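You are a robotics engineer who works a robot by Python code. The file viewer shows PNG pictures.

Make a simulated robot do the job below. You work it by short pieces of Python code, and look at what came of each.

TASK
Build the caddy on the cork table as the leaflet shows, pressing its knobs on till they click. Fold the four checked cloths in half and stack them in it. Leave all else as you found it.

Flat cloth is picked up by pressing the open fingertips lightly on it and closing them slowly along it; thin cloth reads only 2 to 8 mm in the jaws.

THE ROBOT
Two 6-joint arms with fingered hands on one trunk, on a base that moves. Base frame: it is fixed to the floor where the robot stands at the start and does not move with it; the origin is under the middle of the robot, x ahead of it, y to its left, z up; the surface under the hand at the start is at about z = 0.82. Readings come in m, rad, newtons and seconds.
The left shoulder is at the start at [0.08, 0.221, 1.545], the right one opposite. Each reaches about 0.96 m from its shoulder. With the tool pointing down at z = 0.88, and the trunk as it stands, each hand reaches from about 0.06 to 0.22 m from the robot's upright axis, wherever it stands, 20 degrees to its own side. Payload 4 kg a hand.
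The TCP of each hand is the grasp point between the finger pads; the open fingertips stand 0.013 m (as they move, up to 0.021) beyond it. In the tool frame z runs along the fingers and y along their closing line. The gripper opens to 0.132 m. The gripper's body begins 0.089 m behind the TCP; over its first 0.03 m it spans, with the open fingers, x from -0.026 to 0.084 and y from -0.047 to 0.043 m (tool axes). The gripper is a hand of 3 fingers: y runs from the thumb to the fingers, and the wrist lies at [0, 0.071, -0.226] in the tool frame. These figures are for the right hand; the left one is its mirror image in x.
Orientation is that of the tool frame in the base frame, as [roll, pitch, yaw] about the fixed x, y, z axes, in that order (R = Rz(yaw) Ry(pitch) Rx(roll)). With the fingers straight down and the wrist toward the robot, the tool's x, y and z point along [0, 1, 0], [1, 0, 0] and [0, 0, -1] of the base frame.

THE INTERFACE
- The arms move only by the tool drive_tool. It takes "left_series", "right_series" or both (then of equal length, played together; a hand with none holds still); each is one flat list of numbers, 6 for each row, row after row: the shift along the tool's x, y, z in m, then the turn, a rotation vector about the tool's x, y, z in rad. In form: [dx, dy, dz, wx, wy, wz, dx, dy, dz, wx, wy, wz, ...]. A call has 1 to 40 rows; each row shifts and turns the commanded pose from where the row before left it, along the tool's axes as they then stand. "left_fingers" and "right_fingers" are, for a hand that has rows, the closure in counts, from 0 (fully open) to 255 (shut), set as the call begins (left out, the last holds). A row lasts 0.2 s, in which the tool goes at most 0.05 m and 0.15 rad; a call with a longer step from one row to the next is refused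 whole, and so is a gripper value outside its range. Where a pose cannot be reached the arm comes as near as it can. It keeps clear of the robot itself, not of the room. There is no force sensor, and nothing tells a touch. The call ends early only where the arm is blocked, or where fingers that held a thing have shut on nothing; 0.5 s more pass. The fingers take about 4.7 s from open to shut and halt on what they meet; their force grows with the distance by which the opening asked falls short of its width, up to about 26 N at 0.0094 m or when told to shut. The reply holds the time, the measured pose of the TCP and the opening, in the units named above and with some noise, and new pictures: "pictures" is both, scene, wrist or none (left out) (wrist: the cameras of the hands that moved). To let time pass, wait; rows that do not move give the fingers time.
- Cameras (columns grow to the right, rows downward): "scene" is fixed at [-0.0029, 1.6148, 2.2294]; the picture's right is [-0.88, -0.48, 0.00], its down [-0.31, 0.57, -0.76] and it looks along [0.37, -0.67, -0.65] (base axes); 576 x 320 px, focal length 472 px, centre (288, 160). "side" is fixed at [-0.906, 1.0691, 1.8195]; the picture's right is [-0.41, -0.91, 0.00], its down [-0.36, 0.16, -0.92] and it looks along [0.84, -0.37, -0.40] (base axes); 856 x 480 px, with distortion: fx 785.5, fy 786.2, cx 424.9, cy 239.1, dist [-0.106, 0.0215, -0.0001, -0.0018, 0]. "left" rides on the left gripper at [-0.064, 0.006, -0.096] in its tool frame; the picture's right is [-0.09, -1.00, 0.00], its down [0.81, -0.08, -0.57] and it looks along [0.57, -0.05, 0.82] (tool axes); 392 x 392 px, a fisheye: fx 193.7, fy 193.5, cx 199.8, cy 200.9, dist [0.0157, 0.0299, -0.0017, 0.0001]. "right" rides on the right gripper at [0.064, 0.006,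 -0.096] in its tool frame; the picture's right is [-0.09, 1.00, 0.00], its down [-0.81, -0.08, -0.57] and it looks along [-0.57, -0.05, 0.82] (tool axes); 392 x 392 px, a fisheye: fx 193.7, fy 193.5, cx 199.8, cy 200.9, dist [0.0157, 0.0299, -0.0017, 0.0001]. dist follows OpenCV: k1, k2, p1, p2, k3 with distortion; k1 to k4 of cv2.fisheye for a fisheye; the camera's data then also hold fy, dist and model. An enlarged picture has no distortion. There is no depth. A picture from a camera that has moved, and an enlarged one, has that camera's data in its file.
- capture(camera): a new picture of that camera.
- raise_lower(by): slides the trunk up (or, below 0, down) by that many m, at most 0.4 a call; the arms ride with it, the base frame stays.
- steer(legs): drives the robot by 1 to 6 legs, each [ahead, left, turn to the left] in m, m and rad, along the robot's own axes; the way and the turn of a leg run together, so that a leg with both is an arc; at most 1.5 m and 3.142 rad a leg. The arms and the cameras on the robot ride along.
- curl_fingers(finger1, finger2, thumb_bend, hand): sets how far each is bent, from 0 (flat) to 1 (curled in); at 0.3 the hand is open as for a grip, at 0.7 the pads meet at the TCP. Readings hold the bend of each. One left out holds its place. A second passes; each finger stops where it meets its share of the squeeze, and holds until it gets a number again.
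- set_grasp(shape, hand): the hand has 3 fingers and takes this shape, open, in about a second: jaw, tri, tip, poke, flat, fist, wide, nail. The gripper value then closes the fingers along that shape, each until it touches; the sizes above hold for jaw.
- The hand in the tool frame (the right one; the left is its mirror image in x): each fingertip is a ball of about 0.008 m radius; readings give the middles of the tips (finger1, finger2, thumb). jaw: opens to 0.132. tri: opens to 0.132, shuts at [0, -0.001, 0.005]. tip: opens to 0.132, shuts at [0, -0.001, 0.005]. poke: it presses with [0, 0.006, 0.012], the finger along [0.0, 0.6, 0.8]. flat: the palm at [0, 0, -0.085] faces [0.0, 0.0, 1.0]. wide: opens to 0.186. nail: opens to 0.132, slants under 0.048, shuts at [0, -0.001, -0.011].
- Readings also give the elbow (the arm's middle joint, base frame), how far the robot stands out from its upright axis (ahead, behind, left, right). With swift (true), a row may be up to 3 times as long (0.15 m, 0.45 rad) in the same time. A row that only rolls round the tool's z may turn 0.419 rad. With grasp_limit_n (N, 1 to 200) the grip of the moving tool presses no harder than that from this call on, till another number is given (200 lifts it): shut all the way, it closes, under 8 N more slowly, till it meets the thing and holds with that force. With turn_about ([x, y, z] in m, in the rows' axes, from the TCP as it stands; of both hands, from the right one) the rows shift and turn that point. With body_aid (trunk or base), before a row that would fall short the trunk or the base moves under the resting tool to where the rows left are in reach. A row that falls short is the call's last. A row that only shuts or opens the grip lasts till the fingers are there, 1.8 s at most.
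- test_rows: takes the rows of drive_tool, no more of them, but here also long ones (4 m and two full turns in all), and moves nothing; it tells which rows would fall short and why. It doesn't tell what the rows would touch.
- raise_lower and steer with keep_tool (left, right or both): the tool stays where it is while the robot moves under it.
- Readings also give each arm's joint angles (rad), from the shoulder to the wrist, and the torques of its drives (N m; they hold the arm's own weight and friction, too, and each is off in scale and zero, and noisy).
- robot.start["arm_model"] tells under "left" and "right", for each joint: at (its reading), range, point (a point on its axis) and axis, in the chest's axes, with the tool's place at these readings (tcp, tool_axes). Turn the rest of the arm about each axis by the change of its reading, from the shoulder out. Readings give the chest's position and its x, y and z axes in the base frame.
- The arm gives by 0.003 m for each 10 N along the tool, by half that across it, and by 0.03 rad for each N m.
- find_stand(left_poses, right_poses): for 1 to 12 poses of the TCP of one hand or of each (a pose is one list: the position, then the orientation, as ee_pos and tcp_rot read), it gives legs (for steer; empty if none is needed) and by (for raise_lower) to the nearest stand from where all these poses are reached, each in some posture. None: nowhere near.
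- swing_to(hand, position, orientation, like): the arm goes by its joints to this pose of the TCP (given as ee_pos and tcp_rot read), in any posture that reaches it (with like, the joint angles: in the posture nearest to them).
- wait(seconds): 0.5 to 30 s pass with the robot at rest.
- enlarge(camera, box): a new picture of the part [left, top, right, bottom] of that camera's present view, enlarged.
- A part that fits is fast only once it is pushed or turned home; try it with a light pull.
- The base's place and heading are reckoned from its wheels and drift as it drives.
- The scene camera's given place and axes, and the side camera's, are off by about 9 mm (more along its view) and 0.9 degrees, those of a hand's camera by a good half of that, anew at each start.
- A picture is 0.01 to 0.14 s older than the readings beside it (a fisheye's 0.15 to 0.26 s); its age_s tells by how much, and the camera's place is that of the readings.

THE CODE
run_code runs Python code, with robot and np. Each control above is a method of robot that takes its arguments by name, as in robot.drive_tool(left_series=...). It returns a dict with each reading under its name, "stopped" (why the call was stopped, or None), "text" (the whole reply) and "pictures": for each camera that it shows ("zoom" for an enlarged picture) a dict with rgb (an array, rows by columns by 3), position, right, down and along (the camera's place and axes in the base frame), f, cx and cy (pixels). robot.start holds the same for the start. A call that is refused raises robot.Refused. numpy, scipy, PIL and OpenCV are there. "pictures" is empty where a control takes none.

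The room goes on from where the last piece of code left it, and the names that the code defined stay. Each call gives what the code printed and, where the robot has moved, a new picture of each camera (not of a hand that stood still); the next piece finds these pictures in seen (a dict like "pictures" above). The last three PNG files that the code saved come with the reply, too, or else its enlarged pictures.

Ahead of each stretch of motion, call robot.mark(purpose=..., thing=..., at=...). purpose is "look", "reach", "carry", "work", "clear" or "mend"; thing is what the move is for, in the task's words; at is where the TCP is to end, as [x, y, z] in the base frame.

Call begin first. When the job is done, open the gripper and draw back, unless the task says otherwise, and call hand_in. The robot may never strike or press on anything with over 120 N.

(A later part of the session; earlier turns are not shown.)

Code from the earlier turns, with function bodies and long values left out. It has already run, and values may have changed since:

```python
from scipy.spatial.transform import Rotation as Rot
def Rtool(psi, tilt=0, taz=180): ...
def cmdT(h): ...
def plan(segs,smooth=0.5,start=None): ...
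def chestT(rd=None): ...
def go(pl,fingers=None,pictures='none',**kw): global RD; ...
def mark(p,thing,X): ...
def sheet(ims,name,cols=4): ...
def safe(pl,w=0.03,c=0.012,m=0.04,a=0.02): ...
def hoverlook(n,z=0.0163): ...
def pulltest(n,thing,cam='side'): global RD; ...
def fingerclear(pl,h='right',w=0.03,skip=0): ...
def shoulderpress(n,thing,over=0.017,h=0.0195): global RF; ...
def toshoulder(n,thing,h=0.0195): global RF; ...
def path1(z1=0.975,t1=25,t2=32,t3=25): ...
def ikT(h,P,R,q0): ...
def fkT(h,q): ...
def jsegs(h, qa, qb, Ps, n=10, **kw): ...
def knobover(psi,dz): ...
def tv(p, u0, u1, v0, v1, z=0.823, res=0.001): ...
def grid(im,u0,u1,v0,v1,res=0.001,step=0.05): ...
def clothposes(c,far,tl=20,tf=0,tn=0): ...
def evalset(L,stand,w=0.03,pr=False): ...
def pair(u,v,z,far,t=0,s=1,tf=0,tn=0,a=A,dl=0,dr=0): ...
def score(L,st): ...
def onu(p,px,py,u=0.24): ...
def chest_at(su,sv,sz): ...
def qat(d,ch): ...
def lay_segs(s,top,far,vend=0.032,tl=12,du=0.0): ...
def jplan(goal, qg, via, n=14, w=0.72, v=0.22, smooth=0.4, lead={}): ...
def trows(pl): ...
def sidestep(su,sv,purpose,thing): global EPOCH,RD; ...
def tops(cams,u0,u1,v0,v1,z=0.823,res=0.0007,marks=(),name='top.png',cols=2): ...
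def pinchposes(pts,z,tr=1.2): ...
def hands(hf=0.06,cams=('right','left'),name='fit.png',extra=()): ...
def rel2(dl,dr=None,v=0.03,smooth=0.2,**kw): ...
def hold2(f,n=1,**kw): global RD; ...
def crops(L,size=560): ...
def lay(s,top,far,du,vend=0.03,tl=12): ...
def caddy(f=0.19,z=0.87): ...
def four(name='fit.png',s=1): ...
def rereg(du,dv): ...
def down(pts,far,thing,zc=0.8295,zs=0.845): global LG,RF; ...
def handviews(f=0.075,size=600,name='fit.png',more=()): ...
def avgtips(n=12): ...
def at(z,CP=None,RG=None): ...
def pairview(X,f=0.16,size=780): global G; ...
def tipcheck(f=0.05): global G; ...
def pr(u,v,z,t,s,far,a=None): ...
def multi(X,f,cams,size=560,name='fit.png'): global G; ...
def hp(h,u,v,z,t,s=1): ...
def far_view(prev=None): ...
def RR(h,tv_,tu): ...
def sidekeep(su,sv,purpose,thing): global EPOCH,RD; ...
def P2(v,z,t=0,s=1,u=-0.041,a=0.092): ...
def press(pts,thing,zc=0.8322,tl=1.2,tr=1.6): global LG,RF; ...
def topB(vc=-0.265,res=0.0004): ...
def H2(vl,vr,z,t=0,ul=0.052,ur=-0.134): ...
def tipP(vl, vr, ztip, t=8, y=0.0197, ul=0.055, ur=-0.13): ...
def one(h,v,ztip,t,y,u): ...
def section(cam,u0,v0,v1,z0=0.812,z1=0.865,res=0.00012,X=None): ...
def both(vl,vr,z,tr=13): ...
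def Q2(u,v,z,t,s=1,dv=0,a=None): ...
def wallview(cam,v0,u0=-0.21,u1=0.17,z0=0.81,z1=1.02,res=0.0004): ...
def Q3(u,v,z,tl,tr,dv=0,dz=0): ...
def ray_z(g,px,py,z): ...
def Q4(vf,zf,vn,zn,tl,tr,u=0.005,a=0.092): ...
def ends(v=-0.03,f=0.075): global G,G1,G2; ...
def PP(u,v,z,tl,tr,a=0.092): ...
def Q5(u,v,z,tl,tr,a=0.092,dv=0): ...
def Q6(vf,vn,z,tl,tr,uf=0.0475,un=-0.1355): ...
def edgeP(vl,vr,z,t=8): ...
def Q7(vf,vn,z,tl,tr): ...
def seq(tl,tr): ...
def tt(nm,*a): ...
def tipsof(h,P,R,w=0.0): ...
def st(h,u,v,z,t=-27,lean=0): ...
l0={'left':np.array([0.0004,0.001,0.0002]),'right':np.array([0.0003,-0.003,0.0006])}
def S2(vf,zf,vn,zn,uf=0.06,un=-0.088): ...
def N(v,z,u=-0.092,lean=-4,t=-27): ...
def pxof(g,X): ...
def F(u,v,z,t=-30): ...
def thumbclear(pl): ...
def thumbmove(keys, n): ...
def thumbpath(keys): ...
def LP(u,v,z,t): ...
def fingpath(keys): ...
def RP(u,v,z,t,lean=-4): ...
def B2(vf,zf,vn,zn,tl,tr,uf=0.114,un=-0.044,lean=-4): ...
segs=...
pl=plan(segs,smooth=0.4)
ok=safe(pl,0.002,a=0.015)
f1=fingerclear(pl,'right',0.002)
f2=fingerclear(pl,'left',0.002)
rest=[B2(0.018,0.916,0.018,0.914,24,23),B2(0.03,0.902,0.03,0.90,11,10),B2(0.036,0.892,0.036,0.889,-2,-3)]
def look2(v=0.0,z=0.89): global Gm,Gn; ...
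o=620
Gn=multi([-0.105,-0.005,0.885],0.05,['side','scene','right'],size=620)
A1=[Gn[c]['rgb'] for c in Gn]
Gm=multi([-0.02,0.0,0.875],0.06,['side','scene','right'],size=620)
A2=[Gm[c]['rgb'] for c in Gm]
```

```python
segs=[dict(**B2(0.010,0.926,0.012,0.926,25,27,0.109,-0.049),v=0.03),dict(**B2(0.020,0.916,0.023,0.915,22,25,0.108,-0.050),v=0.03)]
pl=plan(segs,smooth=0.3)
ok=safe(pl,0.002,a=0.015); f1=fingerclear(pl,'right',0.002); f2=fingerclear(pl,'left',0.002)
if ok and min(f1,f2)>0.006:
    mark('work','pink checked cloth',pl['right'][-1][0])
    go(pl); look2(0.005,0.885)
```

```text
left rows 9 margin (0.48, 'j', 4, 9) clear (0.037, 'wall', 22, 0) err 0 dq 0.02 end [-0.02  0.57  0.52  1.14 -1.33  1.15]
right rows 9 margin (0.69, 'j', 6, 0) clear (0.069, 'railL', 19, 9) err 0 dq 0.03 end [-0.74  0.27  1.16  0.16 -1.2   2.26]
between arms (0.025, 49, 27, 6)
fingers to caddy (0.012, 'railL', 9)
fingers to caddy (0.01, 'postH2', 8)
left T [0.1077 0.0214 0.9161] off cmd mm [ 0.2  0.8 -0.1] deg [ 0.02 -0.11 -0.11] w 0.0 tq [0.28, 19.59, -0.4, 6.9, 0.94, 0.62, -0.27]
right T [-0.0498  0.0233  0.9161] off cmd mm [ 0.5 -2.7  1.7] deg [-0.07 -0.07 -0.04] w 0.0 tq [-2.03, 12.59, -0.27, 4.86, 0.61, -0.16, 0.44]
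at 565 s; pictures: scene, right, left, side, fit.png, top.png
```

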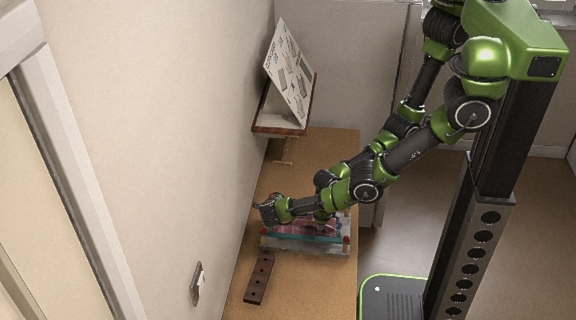

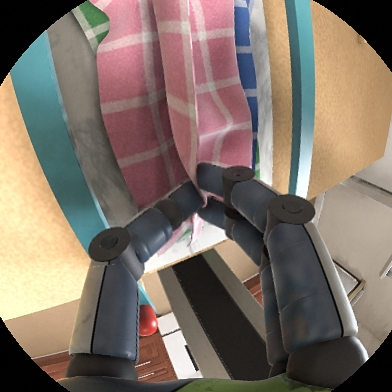

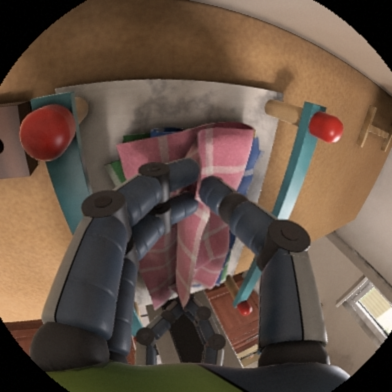

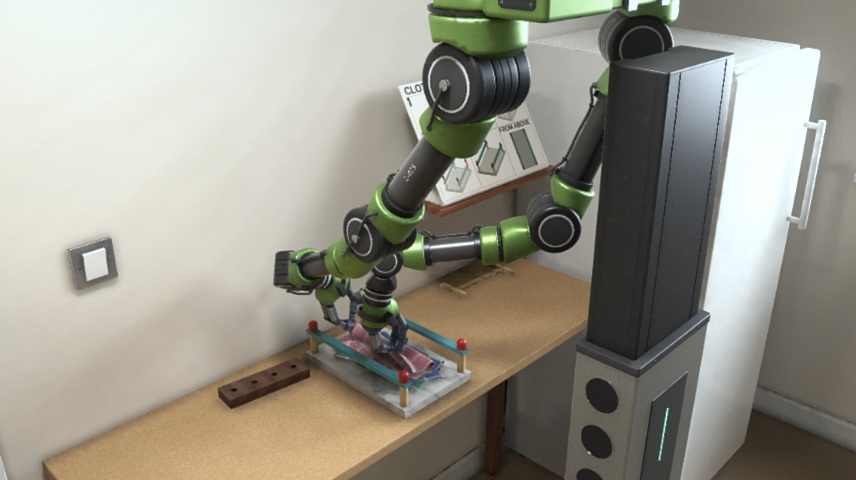

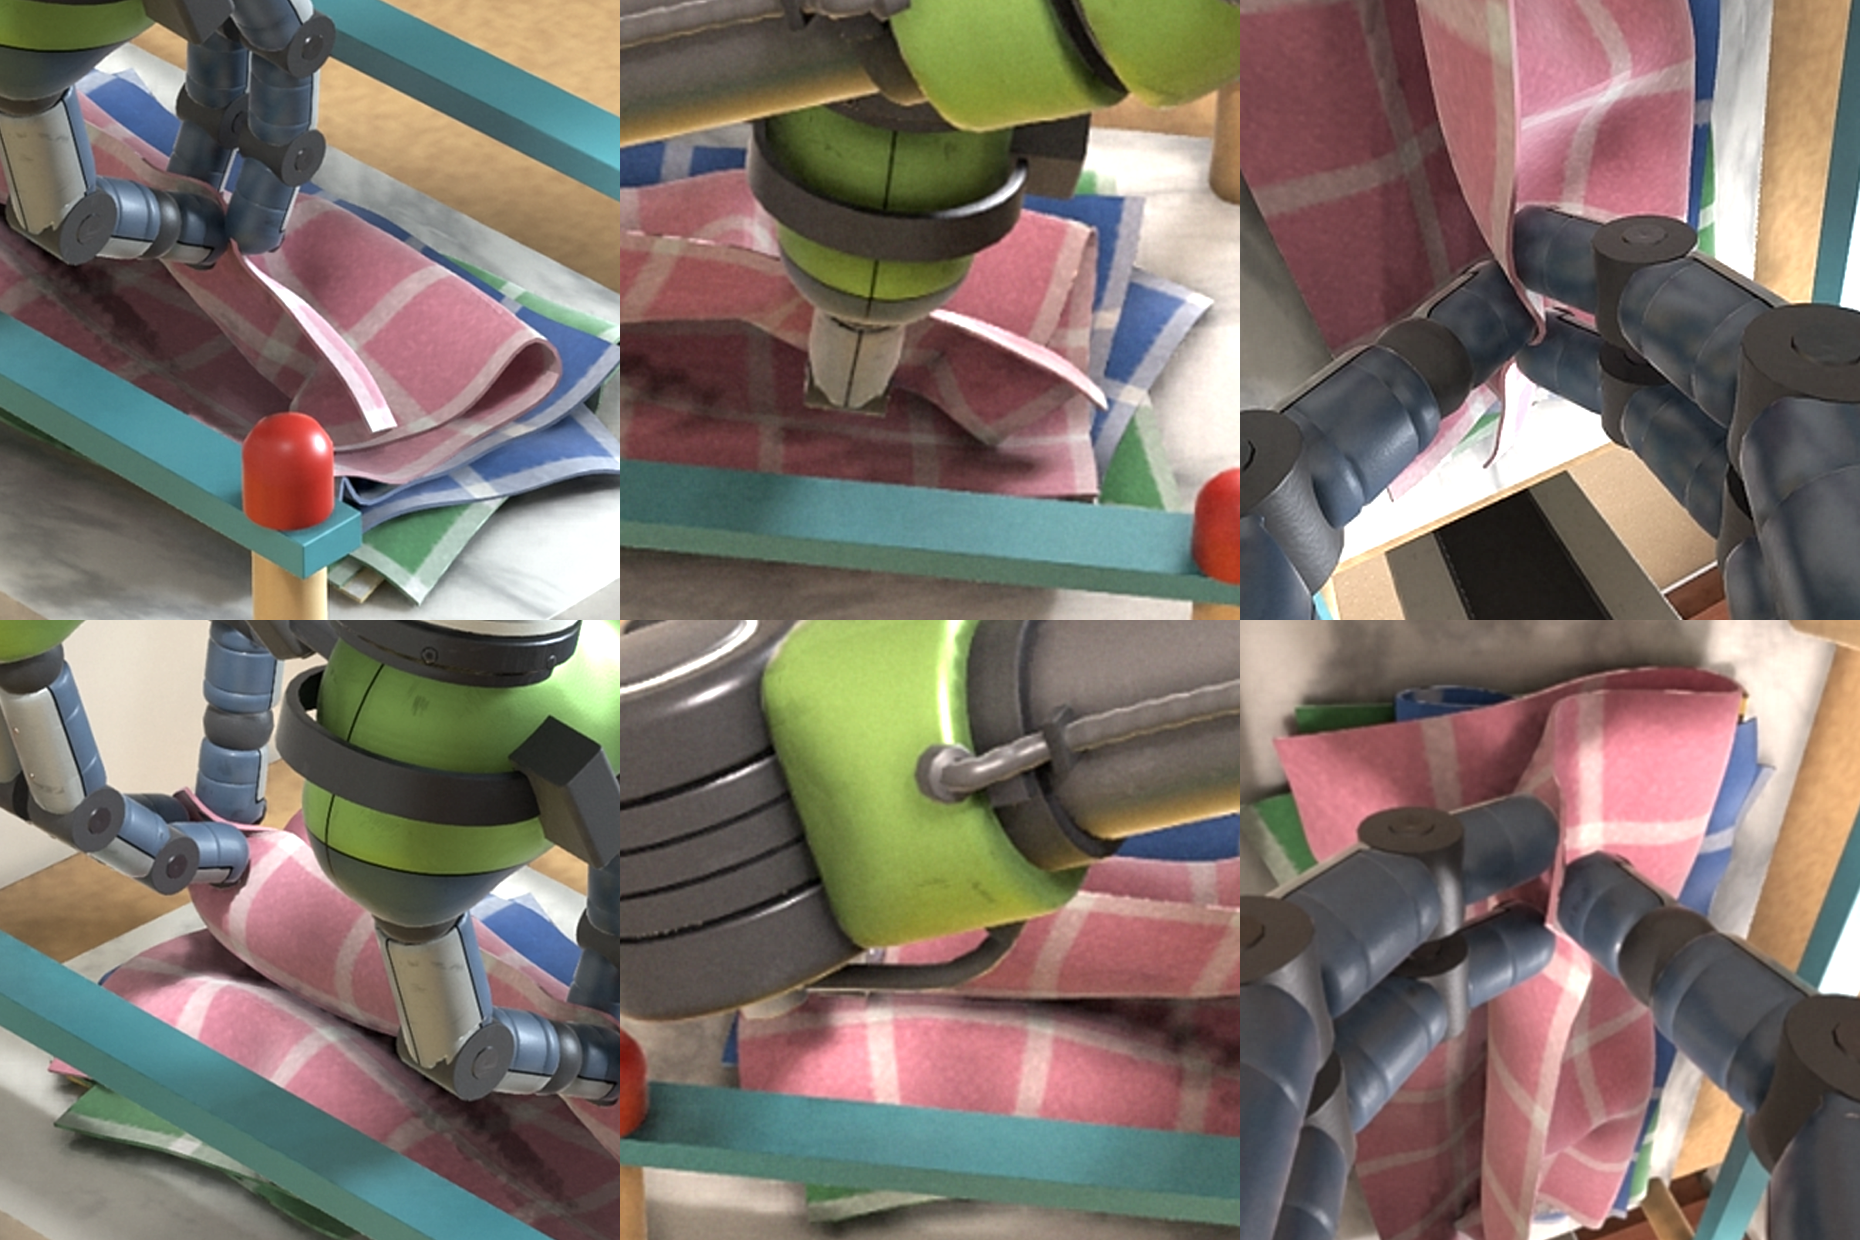

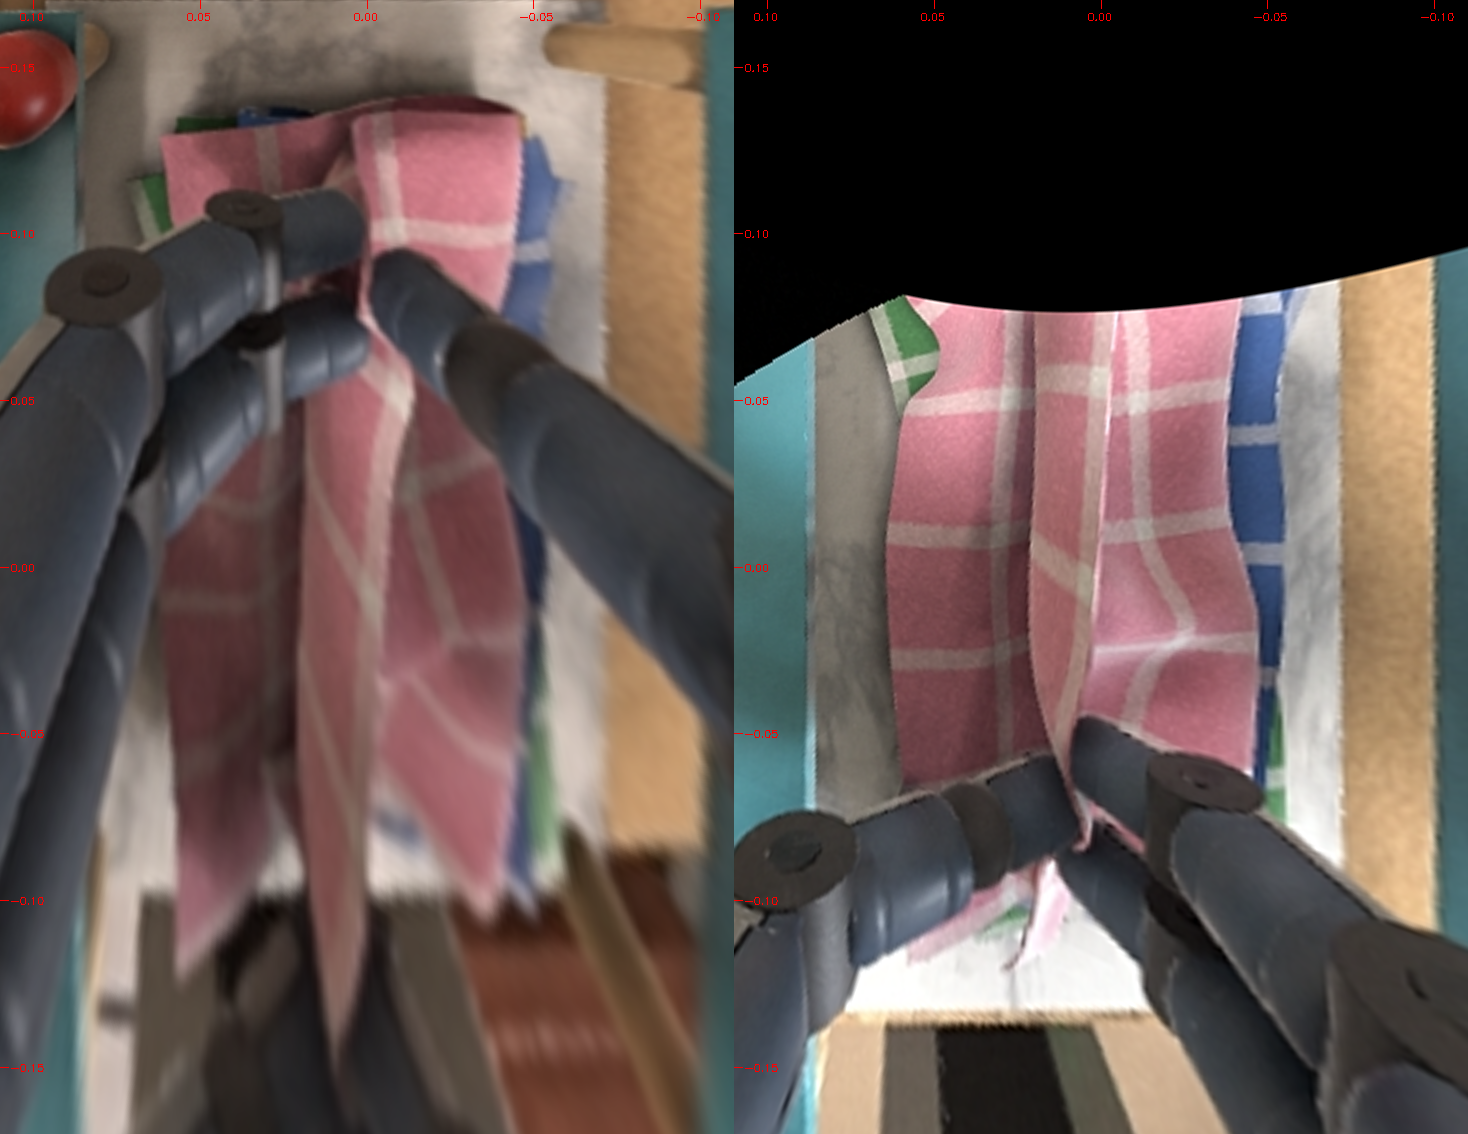

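```python
segs=[dict(**B2(0.030,0.905,0.032,0.903,10,11,0.108,-0.050),v=0.03,w=0.3),dict(**B2(0.039,0.895,0.041,0.890,-6,-7,0.109,-0.049),v=0.03,w=0.3)]
pl=plan(segs,smooth=0.3)
ok=safe(pl,0.002,a=0.015); f1=fingerclear({'right':[(P+l0['right'],R) for P,R in pl['right']]},'right',0.0); f2=fingerclear(pl,'left',0.0)
if ok and min(f1,f2)>0.003:
    mark('work','pink checked cloth',pl['right'][-1][0])
    go(pl); look2(0.015,0.88)
```

```text
left rows 11 margin (0.49, 'j', 4, 0) clear (0.043, 'wall', 22, 5) err 0 dq 0.05 end [-0.18  0.53  0.69  0.64 -1.18  1.51]
right rows 11 margin (0.74, 'j', 7, 0) clear (0.069, 'railL', 19, 0) err 0 dq 0.08 end [-0.53  0.11  1.23  0.81 -0.99  1.73]
between arms (0.025, 49, 27, 0)
fingers to caddy (0.005, 'railL', 10)
fingers to caddy (0.007, 'railL', 11)
left T [0.1089 0.0397 0.8952] off cmd mm [0.4 0.1 0. ] deg [-0.18 -0.29 -0.4 ] w 0.0 tq [0.44, 20.46, -0.99, 7.08, 0.37, 0.79, -0.12]
right T [-0.0485  0.0407  0.8912] off cmd mm [ 0.8 -3.3  1.8] deg [ 0.02 -0.18 -0.14] w 0.0 tq [-1.87, 9.55, -0.44, 4.34, 0.74, -0.27, 0.36]
at 568 s; pictures: scene, right, left, side, fit.png, top.png
```

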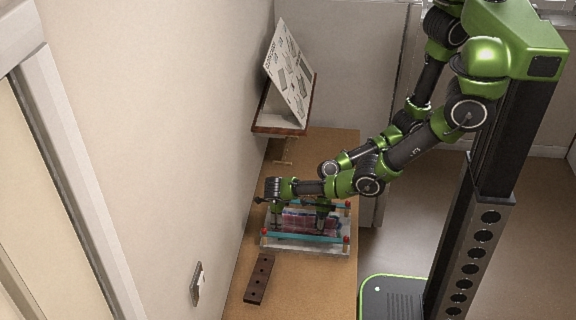

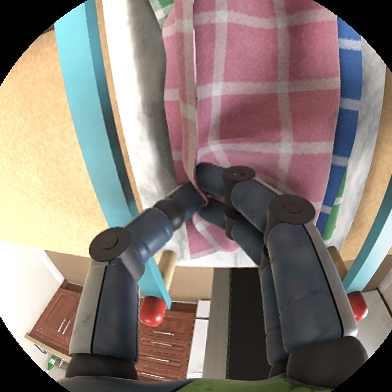

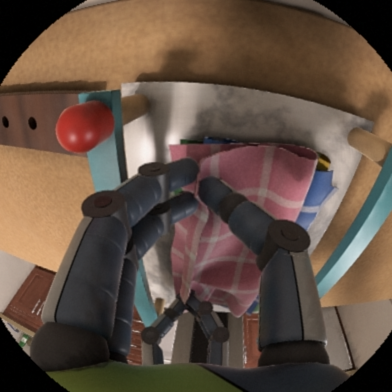

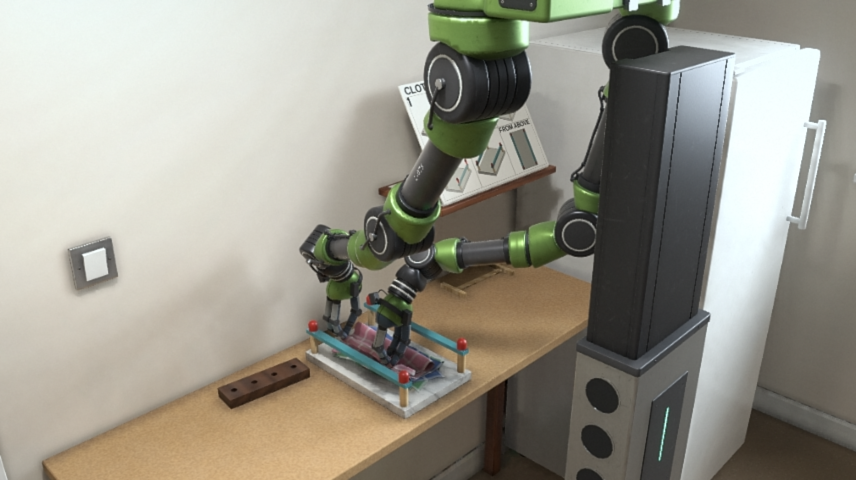

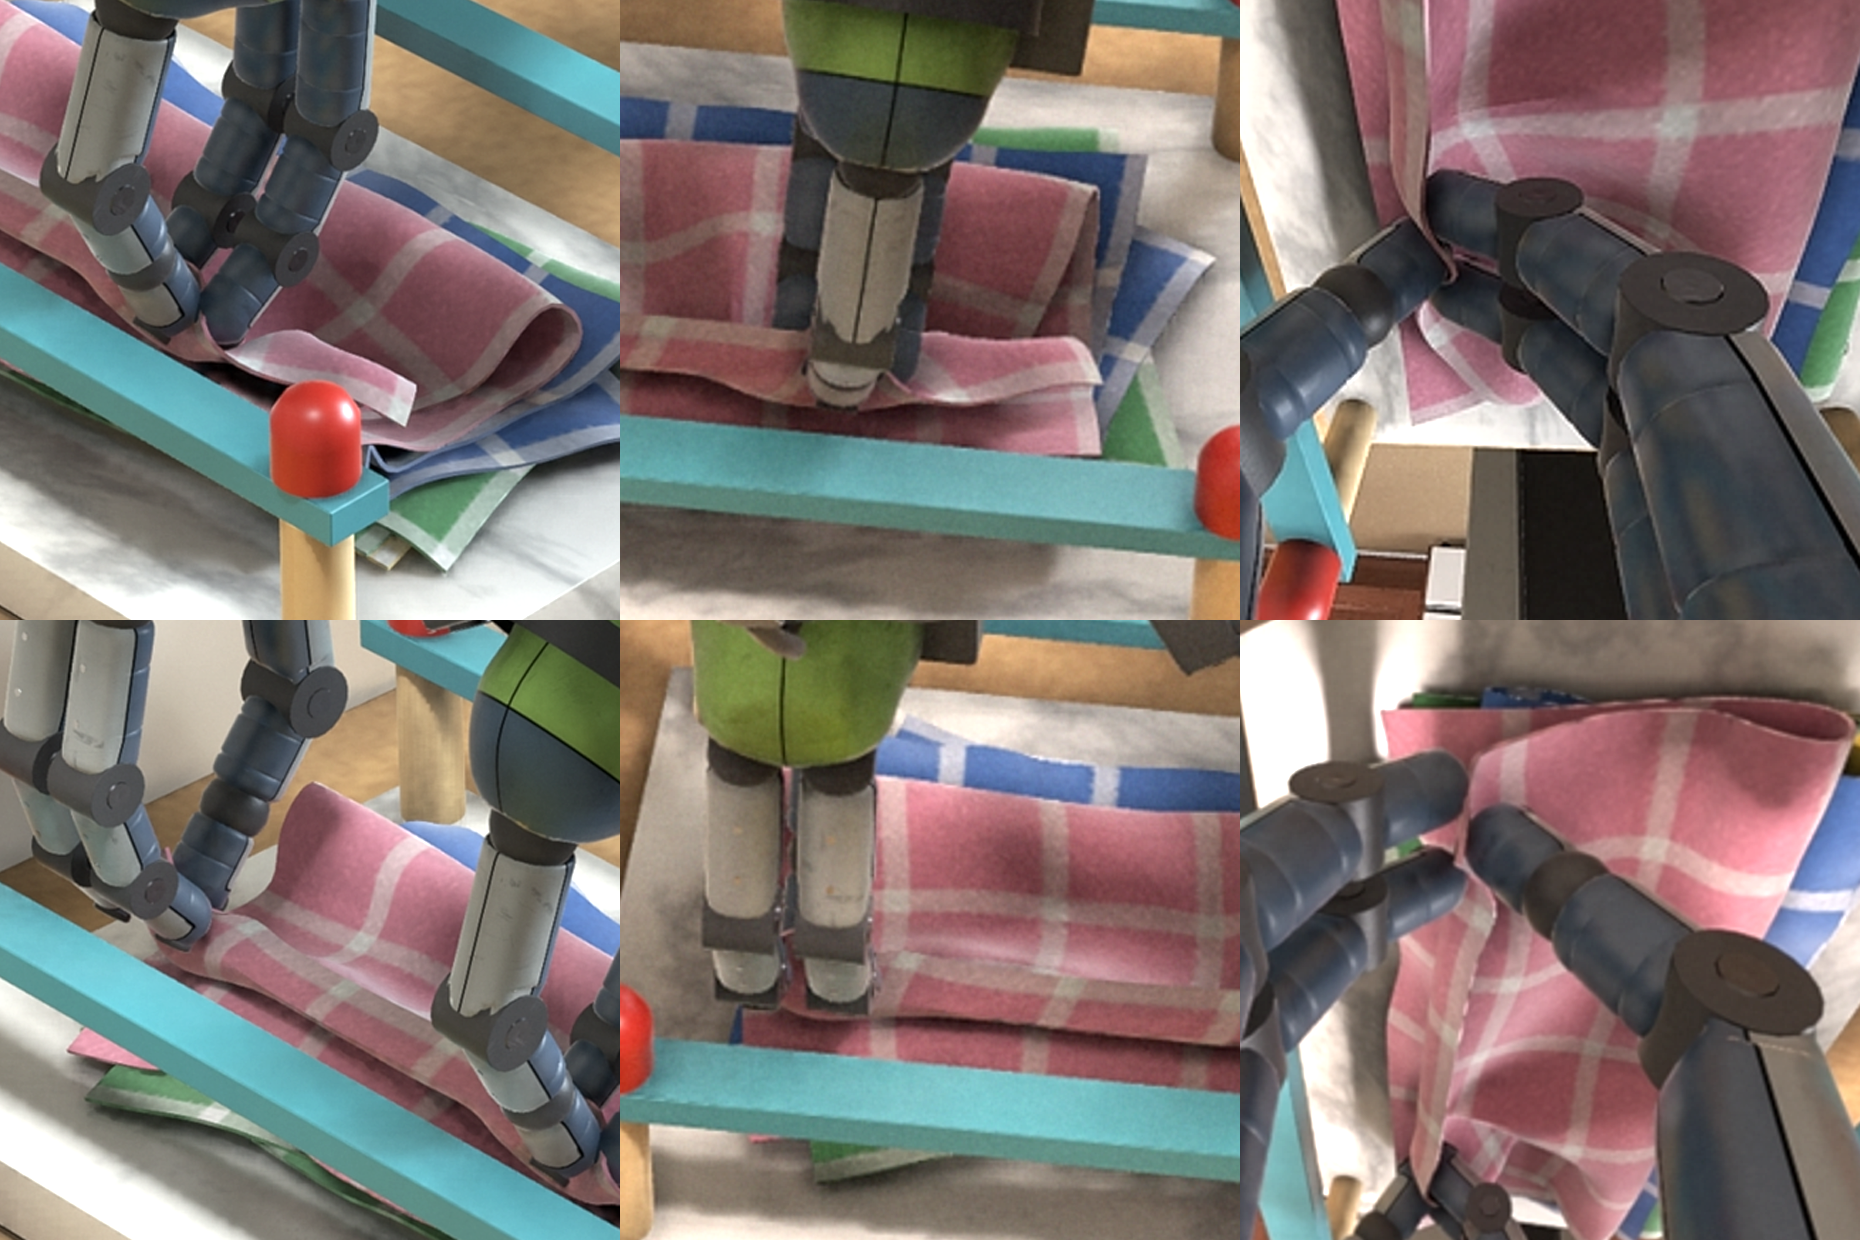

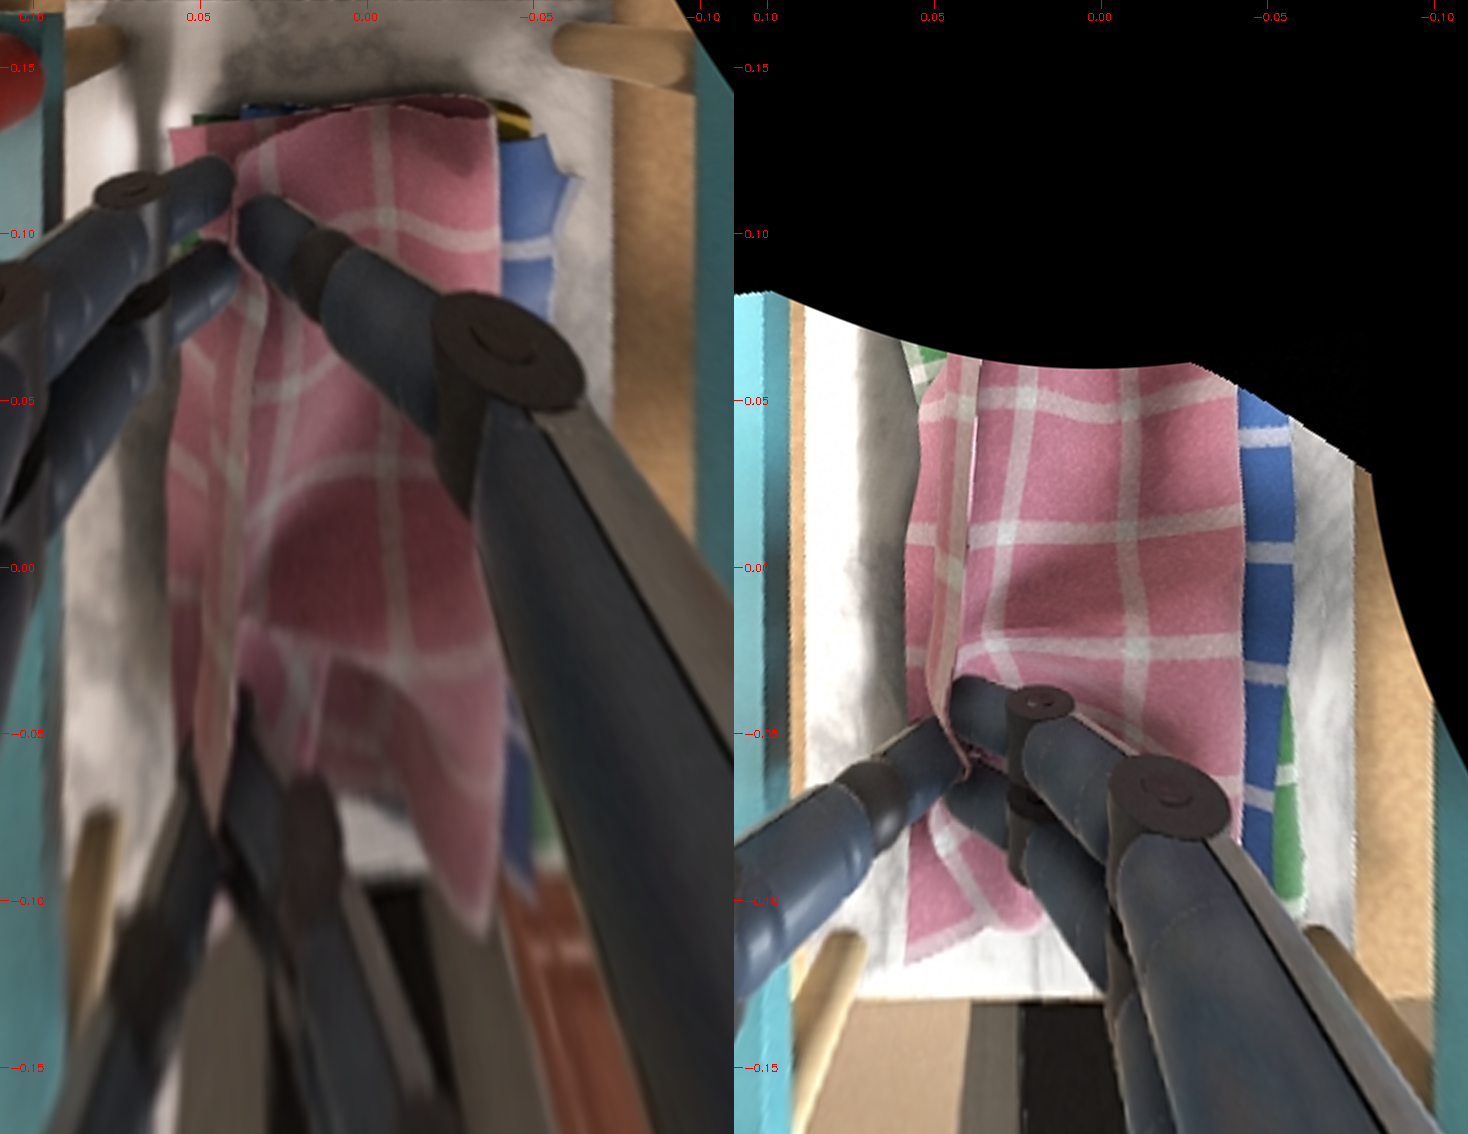

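```python
def relpath(h,keys,lean):
    r=[k[0] for k in keys]; L=[cmdT(h)]; Ws=[0.0]; sg=-1 if h=='left' else 1
    P0,R0=cmdT(h); X0=P0+R0@np.array([0,sg*0.008,0.006])
    for i in range(1,r[-1]+1):
        dv,dz,t,w=[np.interp(i,r,[k[j] for k in keys]) for j in(1,2,3,4)]
        R=Rot.from_rotvec([0,np.radians(lean),0]).as_matrix()@Rtool(90 if h=='left' else -90,t,90)
        L.append((X0+[0,dv,dz]-R@np.array([0,sg*(w/2+0.008),0.006]),R)); Ws.append(w)
    return L,Ws
def rk(t0): return [(0,0,0,t0,0),(3,-0.001,0.001,-24,0.012),(6,0.001,0.005,-38,0.028),(9,0.013,0.010,-38,0.03),(13,0.016,0.035,-28,0.03)]
pl={}; 
pl['left'],Ws=relpath('left',rk(-6),0); pl['right'],_=relpath('right',rk(-7),-4)
import io,contextlib
mn={}
for h in pl:
    with contextlib.redirect_stdout(io.StringIO()): mn[h]=[fingerclear({h:[(pl[h][i][0]+l0[h],pl[h][i][1])]},h,Ws[i]+(0.004 if 0<i<7 else 0)) for i in range(14)]
print(mn)
if safe(pl,0.03,a=0.015) and min(min(m) for m in mn.values())>=0.003:
    mark('clear','pink checked cloth',pl['right'][-1][0])
    go(pl,fingers={'left':214,'right':197}); look2(0.015,0.875)
```

```text
{'left': [0.008, 0.008, 0.011, 0.011, 0.01, 0.009, 0.011, 0.01, 0.009, 0.009, 0.009, 0.011, 0.013, 0.016], 'right': [0.005, 0.004, 0.007, 0.011, 0.007, 0.005, 0.008, 0.007, 0.008, 0.01, 0.015, 0.019, 0.023, 0.025]}
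left rows 13 margin (-0.47, 'j', 4, 13) clear (0.042, 'wall', 22, 0) err 0.0051 dq 0.2 end [-0.29  1.13 -0.43  0.33 -0.66  1.61]
right rows 13 margin (0.82, 'j', 6, 6) clear (0.058, 'railR', 18, 6) err 0 dq 0.14 end [-0.43  0.07  1.27  1.26 -1.06  1.44]
between arms (0.027, 21, 22, 6)
NOT RUN
at 568 s; pictures: none, as the robot has not moved
```

```python
kl=[(0,0,0,-6,0),(3,-0.002,0.003,-15,0.012),(6,-0.002,0.013,-20,0.028),(9,0.006,0.022,-20,0.03),(13,0.010,0.040,-16,0.03)]
pl['left'],Ws=relpath('left',kl,0)
for h in pl:
    with contextlib.redirect_stdout(io.StringIO()): mn[h]=[fingerclear({h:[(pl[h][i][0]+l0[h],pl[h][i][1])]},h,Ws[i]+(0.004 if 0<i<7 else 0)) for i in range(14)]
print(mn)
if safe(pl,0.03,a=0.015) and min(min(m) for m in mn.values())>=0.003:
    mark('clear','pink checked cloth',pl['right'][-1][0])
    go(pl,fingers={'left':214,'right':197}); look2(0.015,0.875)
```

```text
{'left': [0.008, 0.007, 0.008, 0.009, 0.007, 0.005, 0.007, 0.009, 0.009, 0.009, 0.009, 0.01, 0.012, 0.014], 'right': [0.005, 0.004, 0.007, 0.011, 0.007, 0.005, 0.008, 0.007, 0.008, 0.01, 0.015, 0.019, 0.023, 0.025]}
left rows 13 margin (0.65, 'j', 4, 0) clear (0.042, 'wall', 22, 0) err 0 dq 0.06 end [-0.21  0.46  0.95  0.42 -1.34  1.7 ]
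right rows 13 margin (0.82, 'j', 6, 6) clear (0.058, 'railR', 18, 6) err 0 dq 0.14 end [-0.43  0.07  1.27  1.26 -1.06  1.44]
between arms (0.029, 21, 22, 0)
left T [0.1089 0.0628 0.9408] off cmd mm [0.4 0.1 0.3] deg [ 0.02 -0.4  -0.23] w 0.0308 tq [1.16, 17.9, -0.79, 6.12, 0.37, -0.02, 0.13]
right T [-0.0506  0.0673  0.9345] off cmd mm [-0.7 -3.   1. ] deg [ 0.17 -0.41 -0.02] w 0.0318 tq [-1.21, 10.64, -0.36, 5.77, 0.63, 0.16, 0.12]
at 571 s; pictures: scene, right, left, side, fit.png, top.png
```

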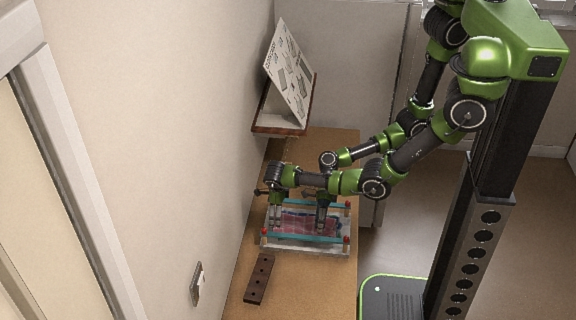

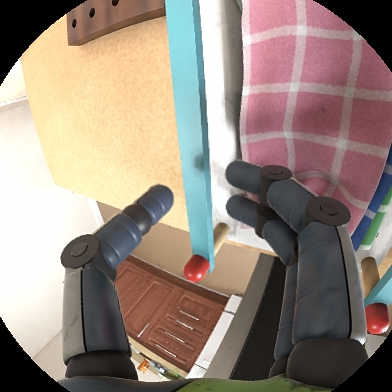

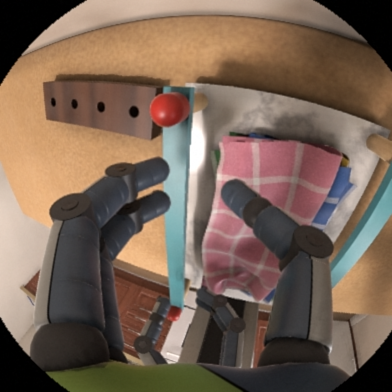

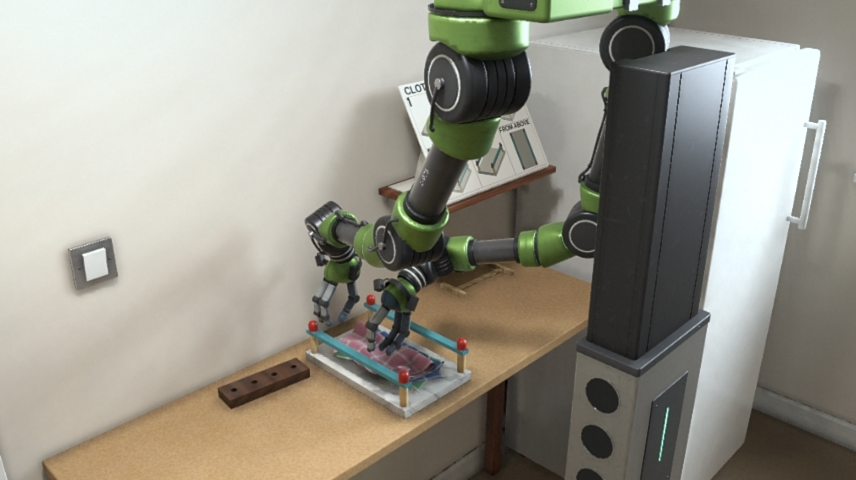

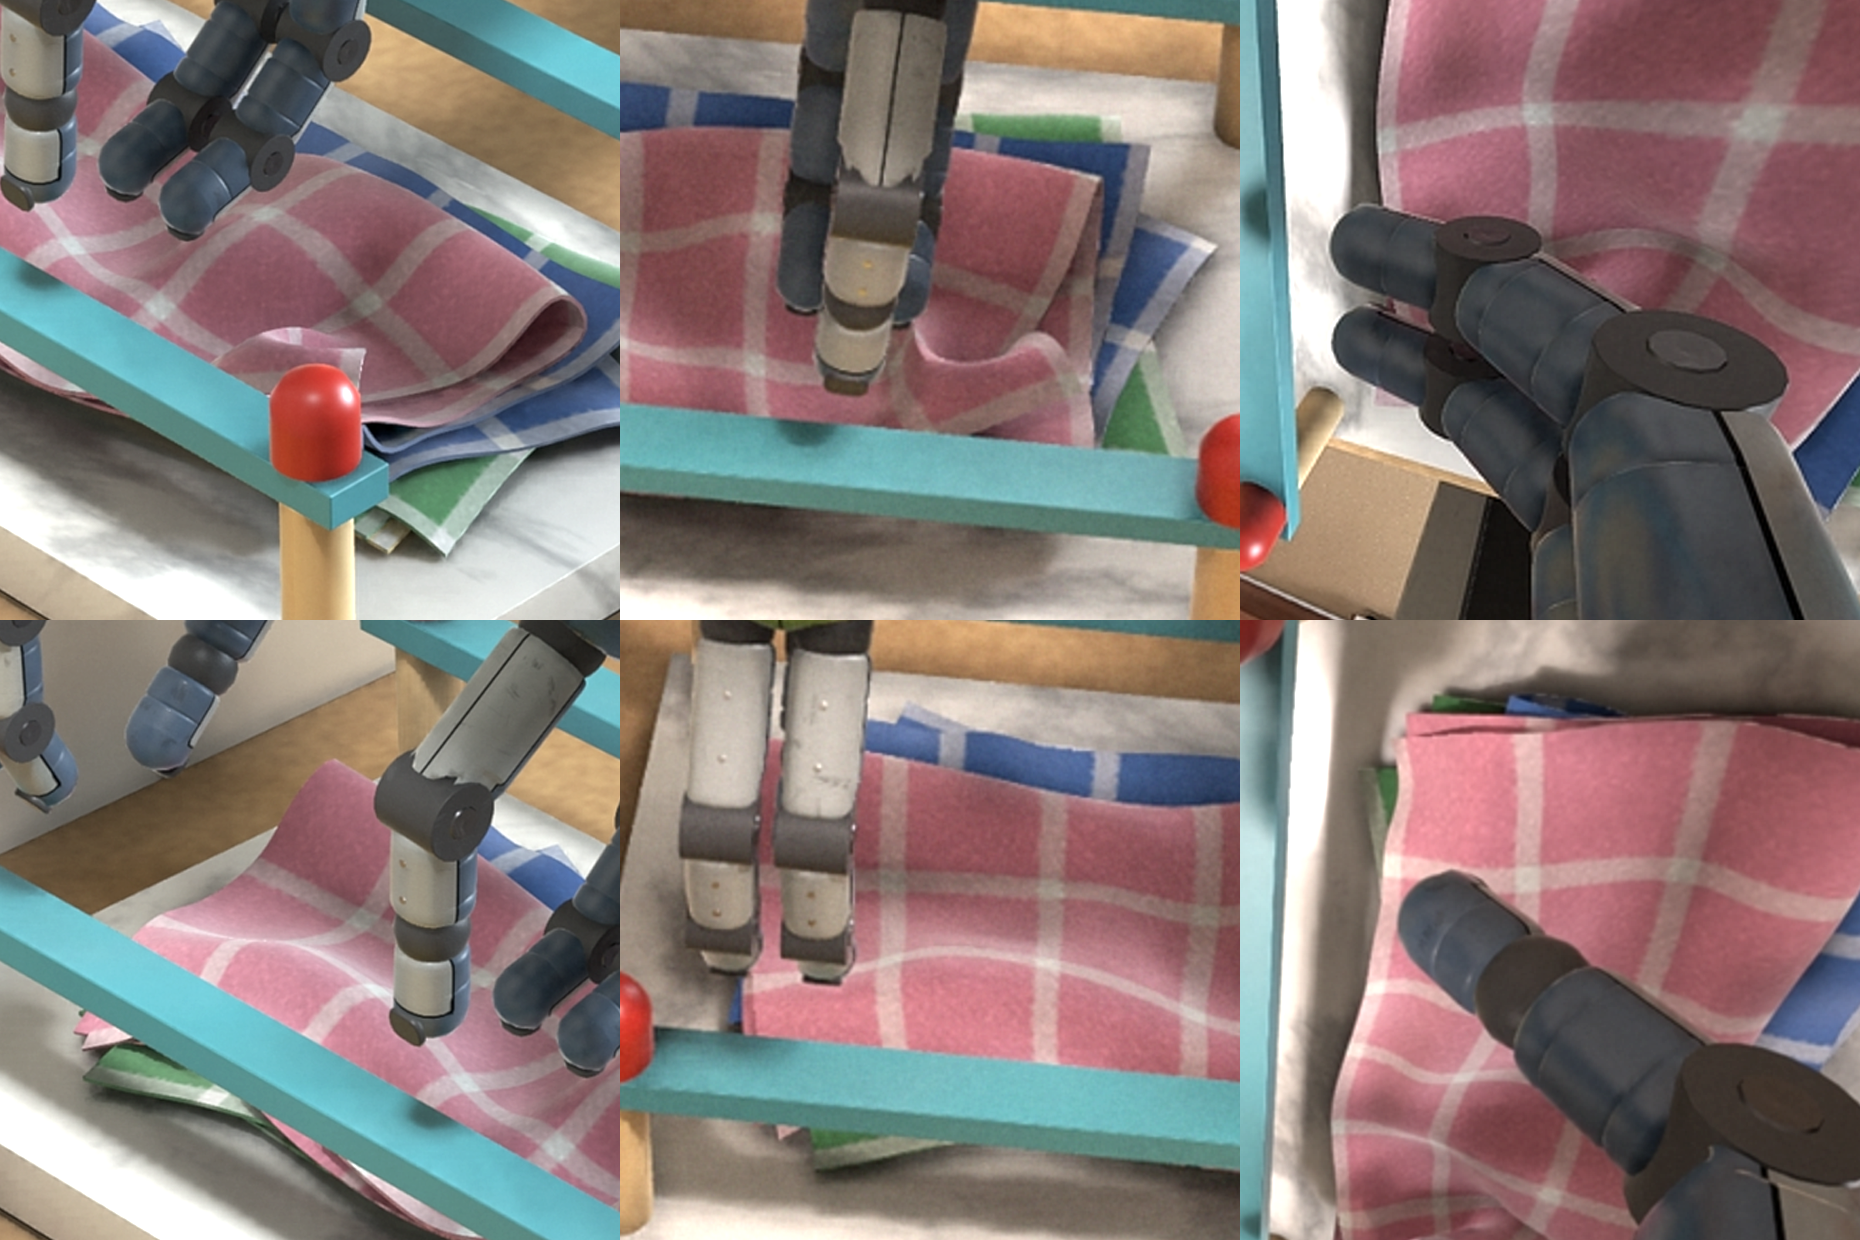

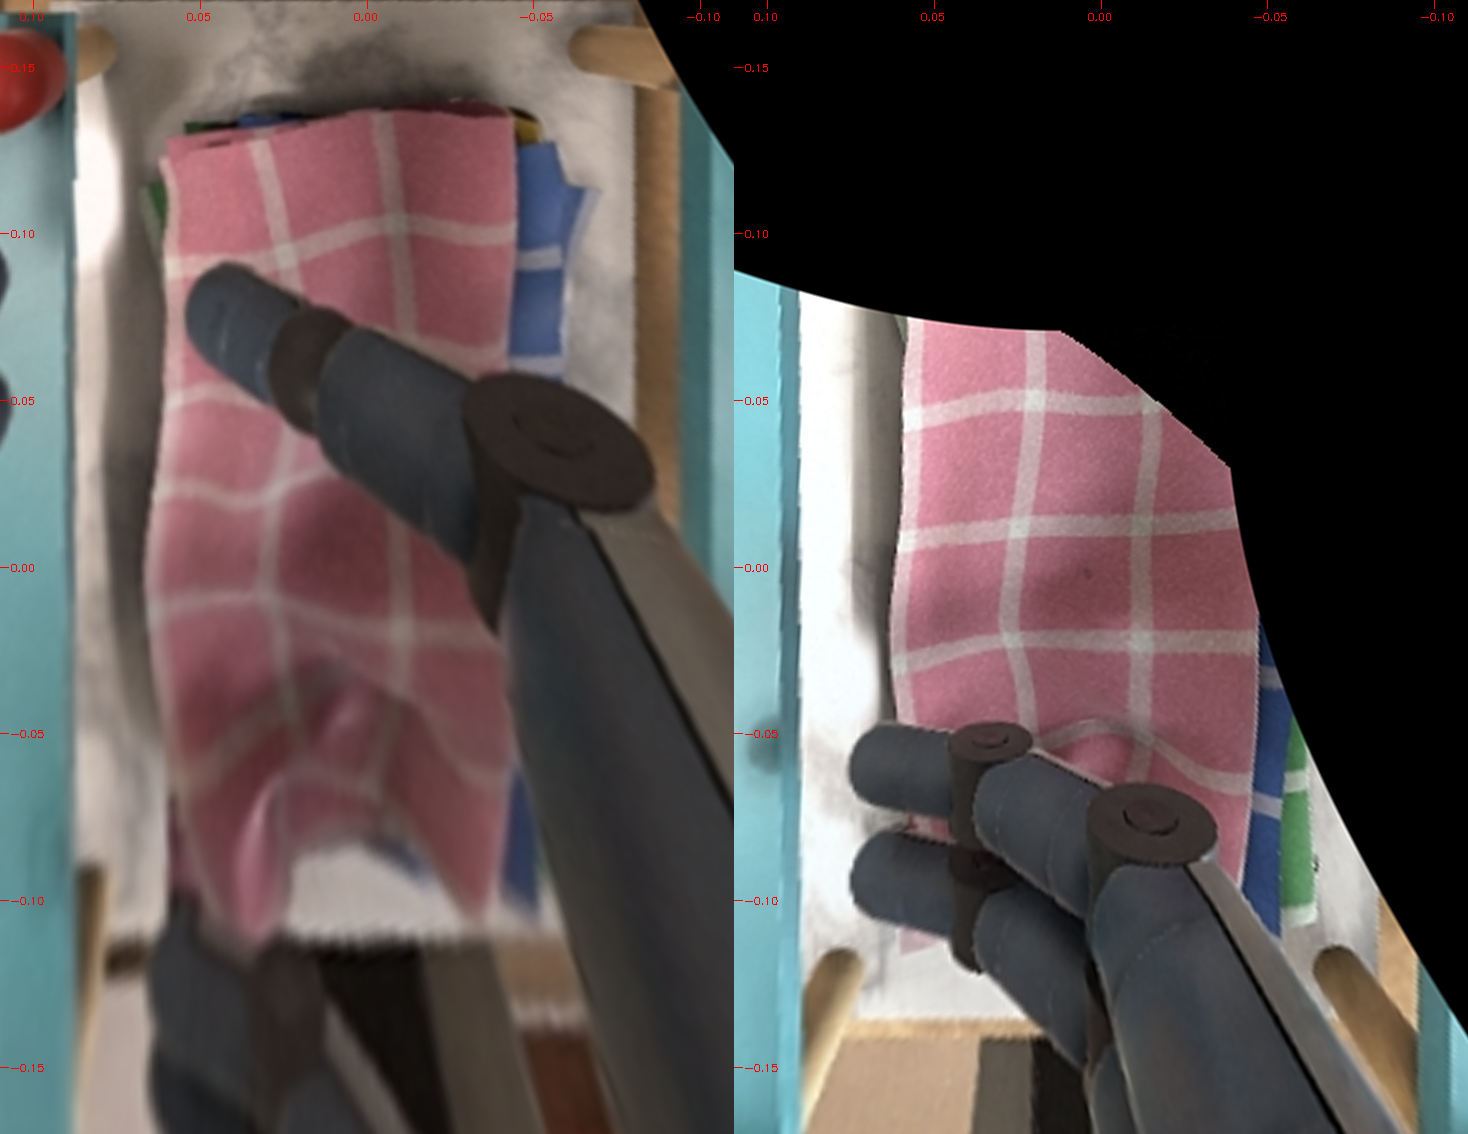

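```python
segs=[dict(**LP(0.10,0.055,0.975,-10),**RP(-0.075,0.05,0.965,-18,-3),v=0.08),dict(**LP(0.075,0.03,1.02,0),**RP(-0.15,0.02,1.01,-6,0),v=0.09)]
pl=plan(segs,smooth=0.5)
ok=safe(pl,0.09,a=0.02); f1=fingerclear(pl,'right',0.05,skip=3); f2=fingerclear(pl,'left',0.05,skip=3)
if ok and min(f1,f2)>0.01:
    mark('clear','checked cloths',pl['right'][-1][0])
    go(pl,fingers={'left':125,'right':70})
    ends(0.01,0.075)
    tops(['left','right'],-0.18,0.18,-0.12,0.12,z=0.868,res=0.0003,cols=2)
```

```text
left rows 11 margin (0.44, 'j', 6, 11) clear (0.042, 'wall', 22, 0) err 0 dq 0.06 end [-0.16  0.31  1.39  0.69 -1.56  1.78]
right rows 11 margin (0.68, 'j', 4, 11) clear (0.1, 'shelf', 26, 0) err 0 dq 0.11 end [-0.62 -0.15  1.88  0.66 -1.26  2.14]
between arms (0.035, 21, 22, 0)
fingers to caddy (0.048, 'railL', 3)
fingers to caddy (0.034, 'postH2', 3)
left T [0.0746 0.0307 1.0202] off cmd mm [0.1 0.1 0. ] deg [ 0.21 -0.4  -0.23] w 0.0952 tq [-0.13, 14.25, -0.91, 6.57, 0.47, 0.15, 0.06]
right T [-0.1514  0.0194  1.0102] off cmd mm [-1.1 -3.6  0.8] deg [-0.01 -0.29  0.14] w 0.0952 tq [-1.59, 7.31, -0.3, 5.65, 0.32, 0.49, 0.12]
at 574 s; pictures: scene, right, left, side, fit.png, top.png
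```

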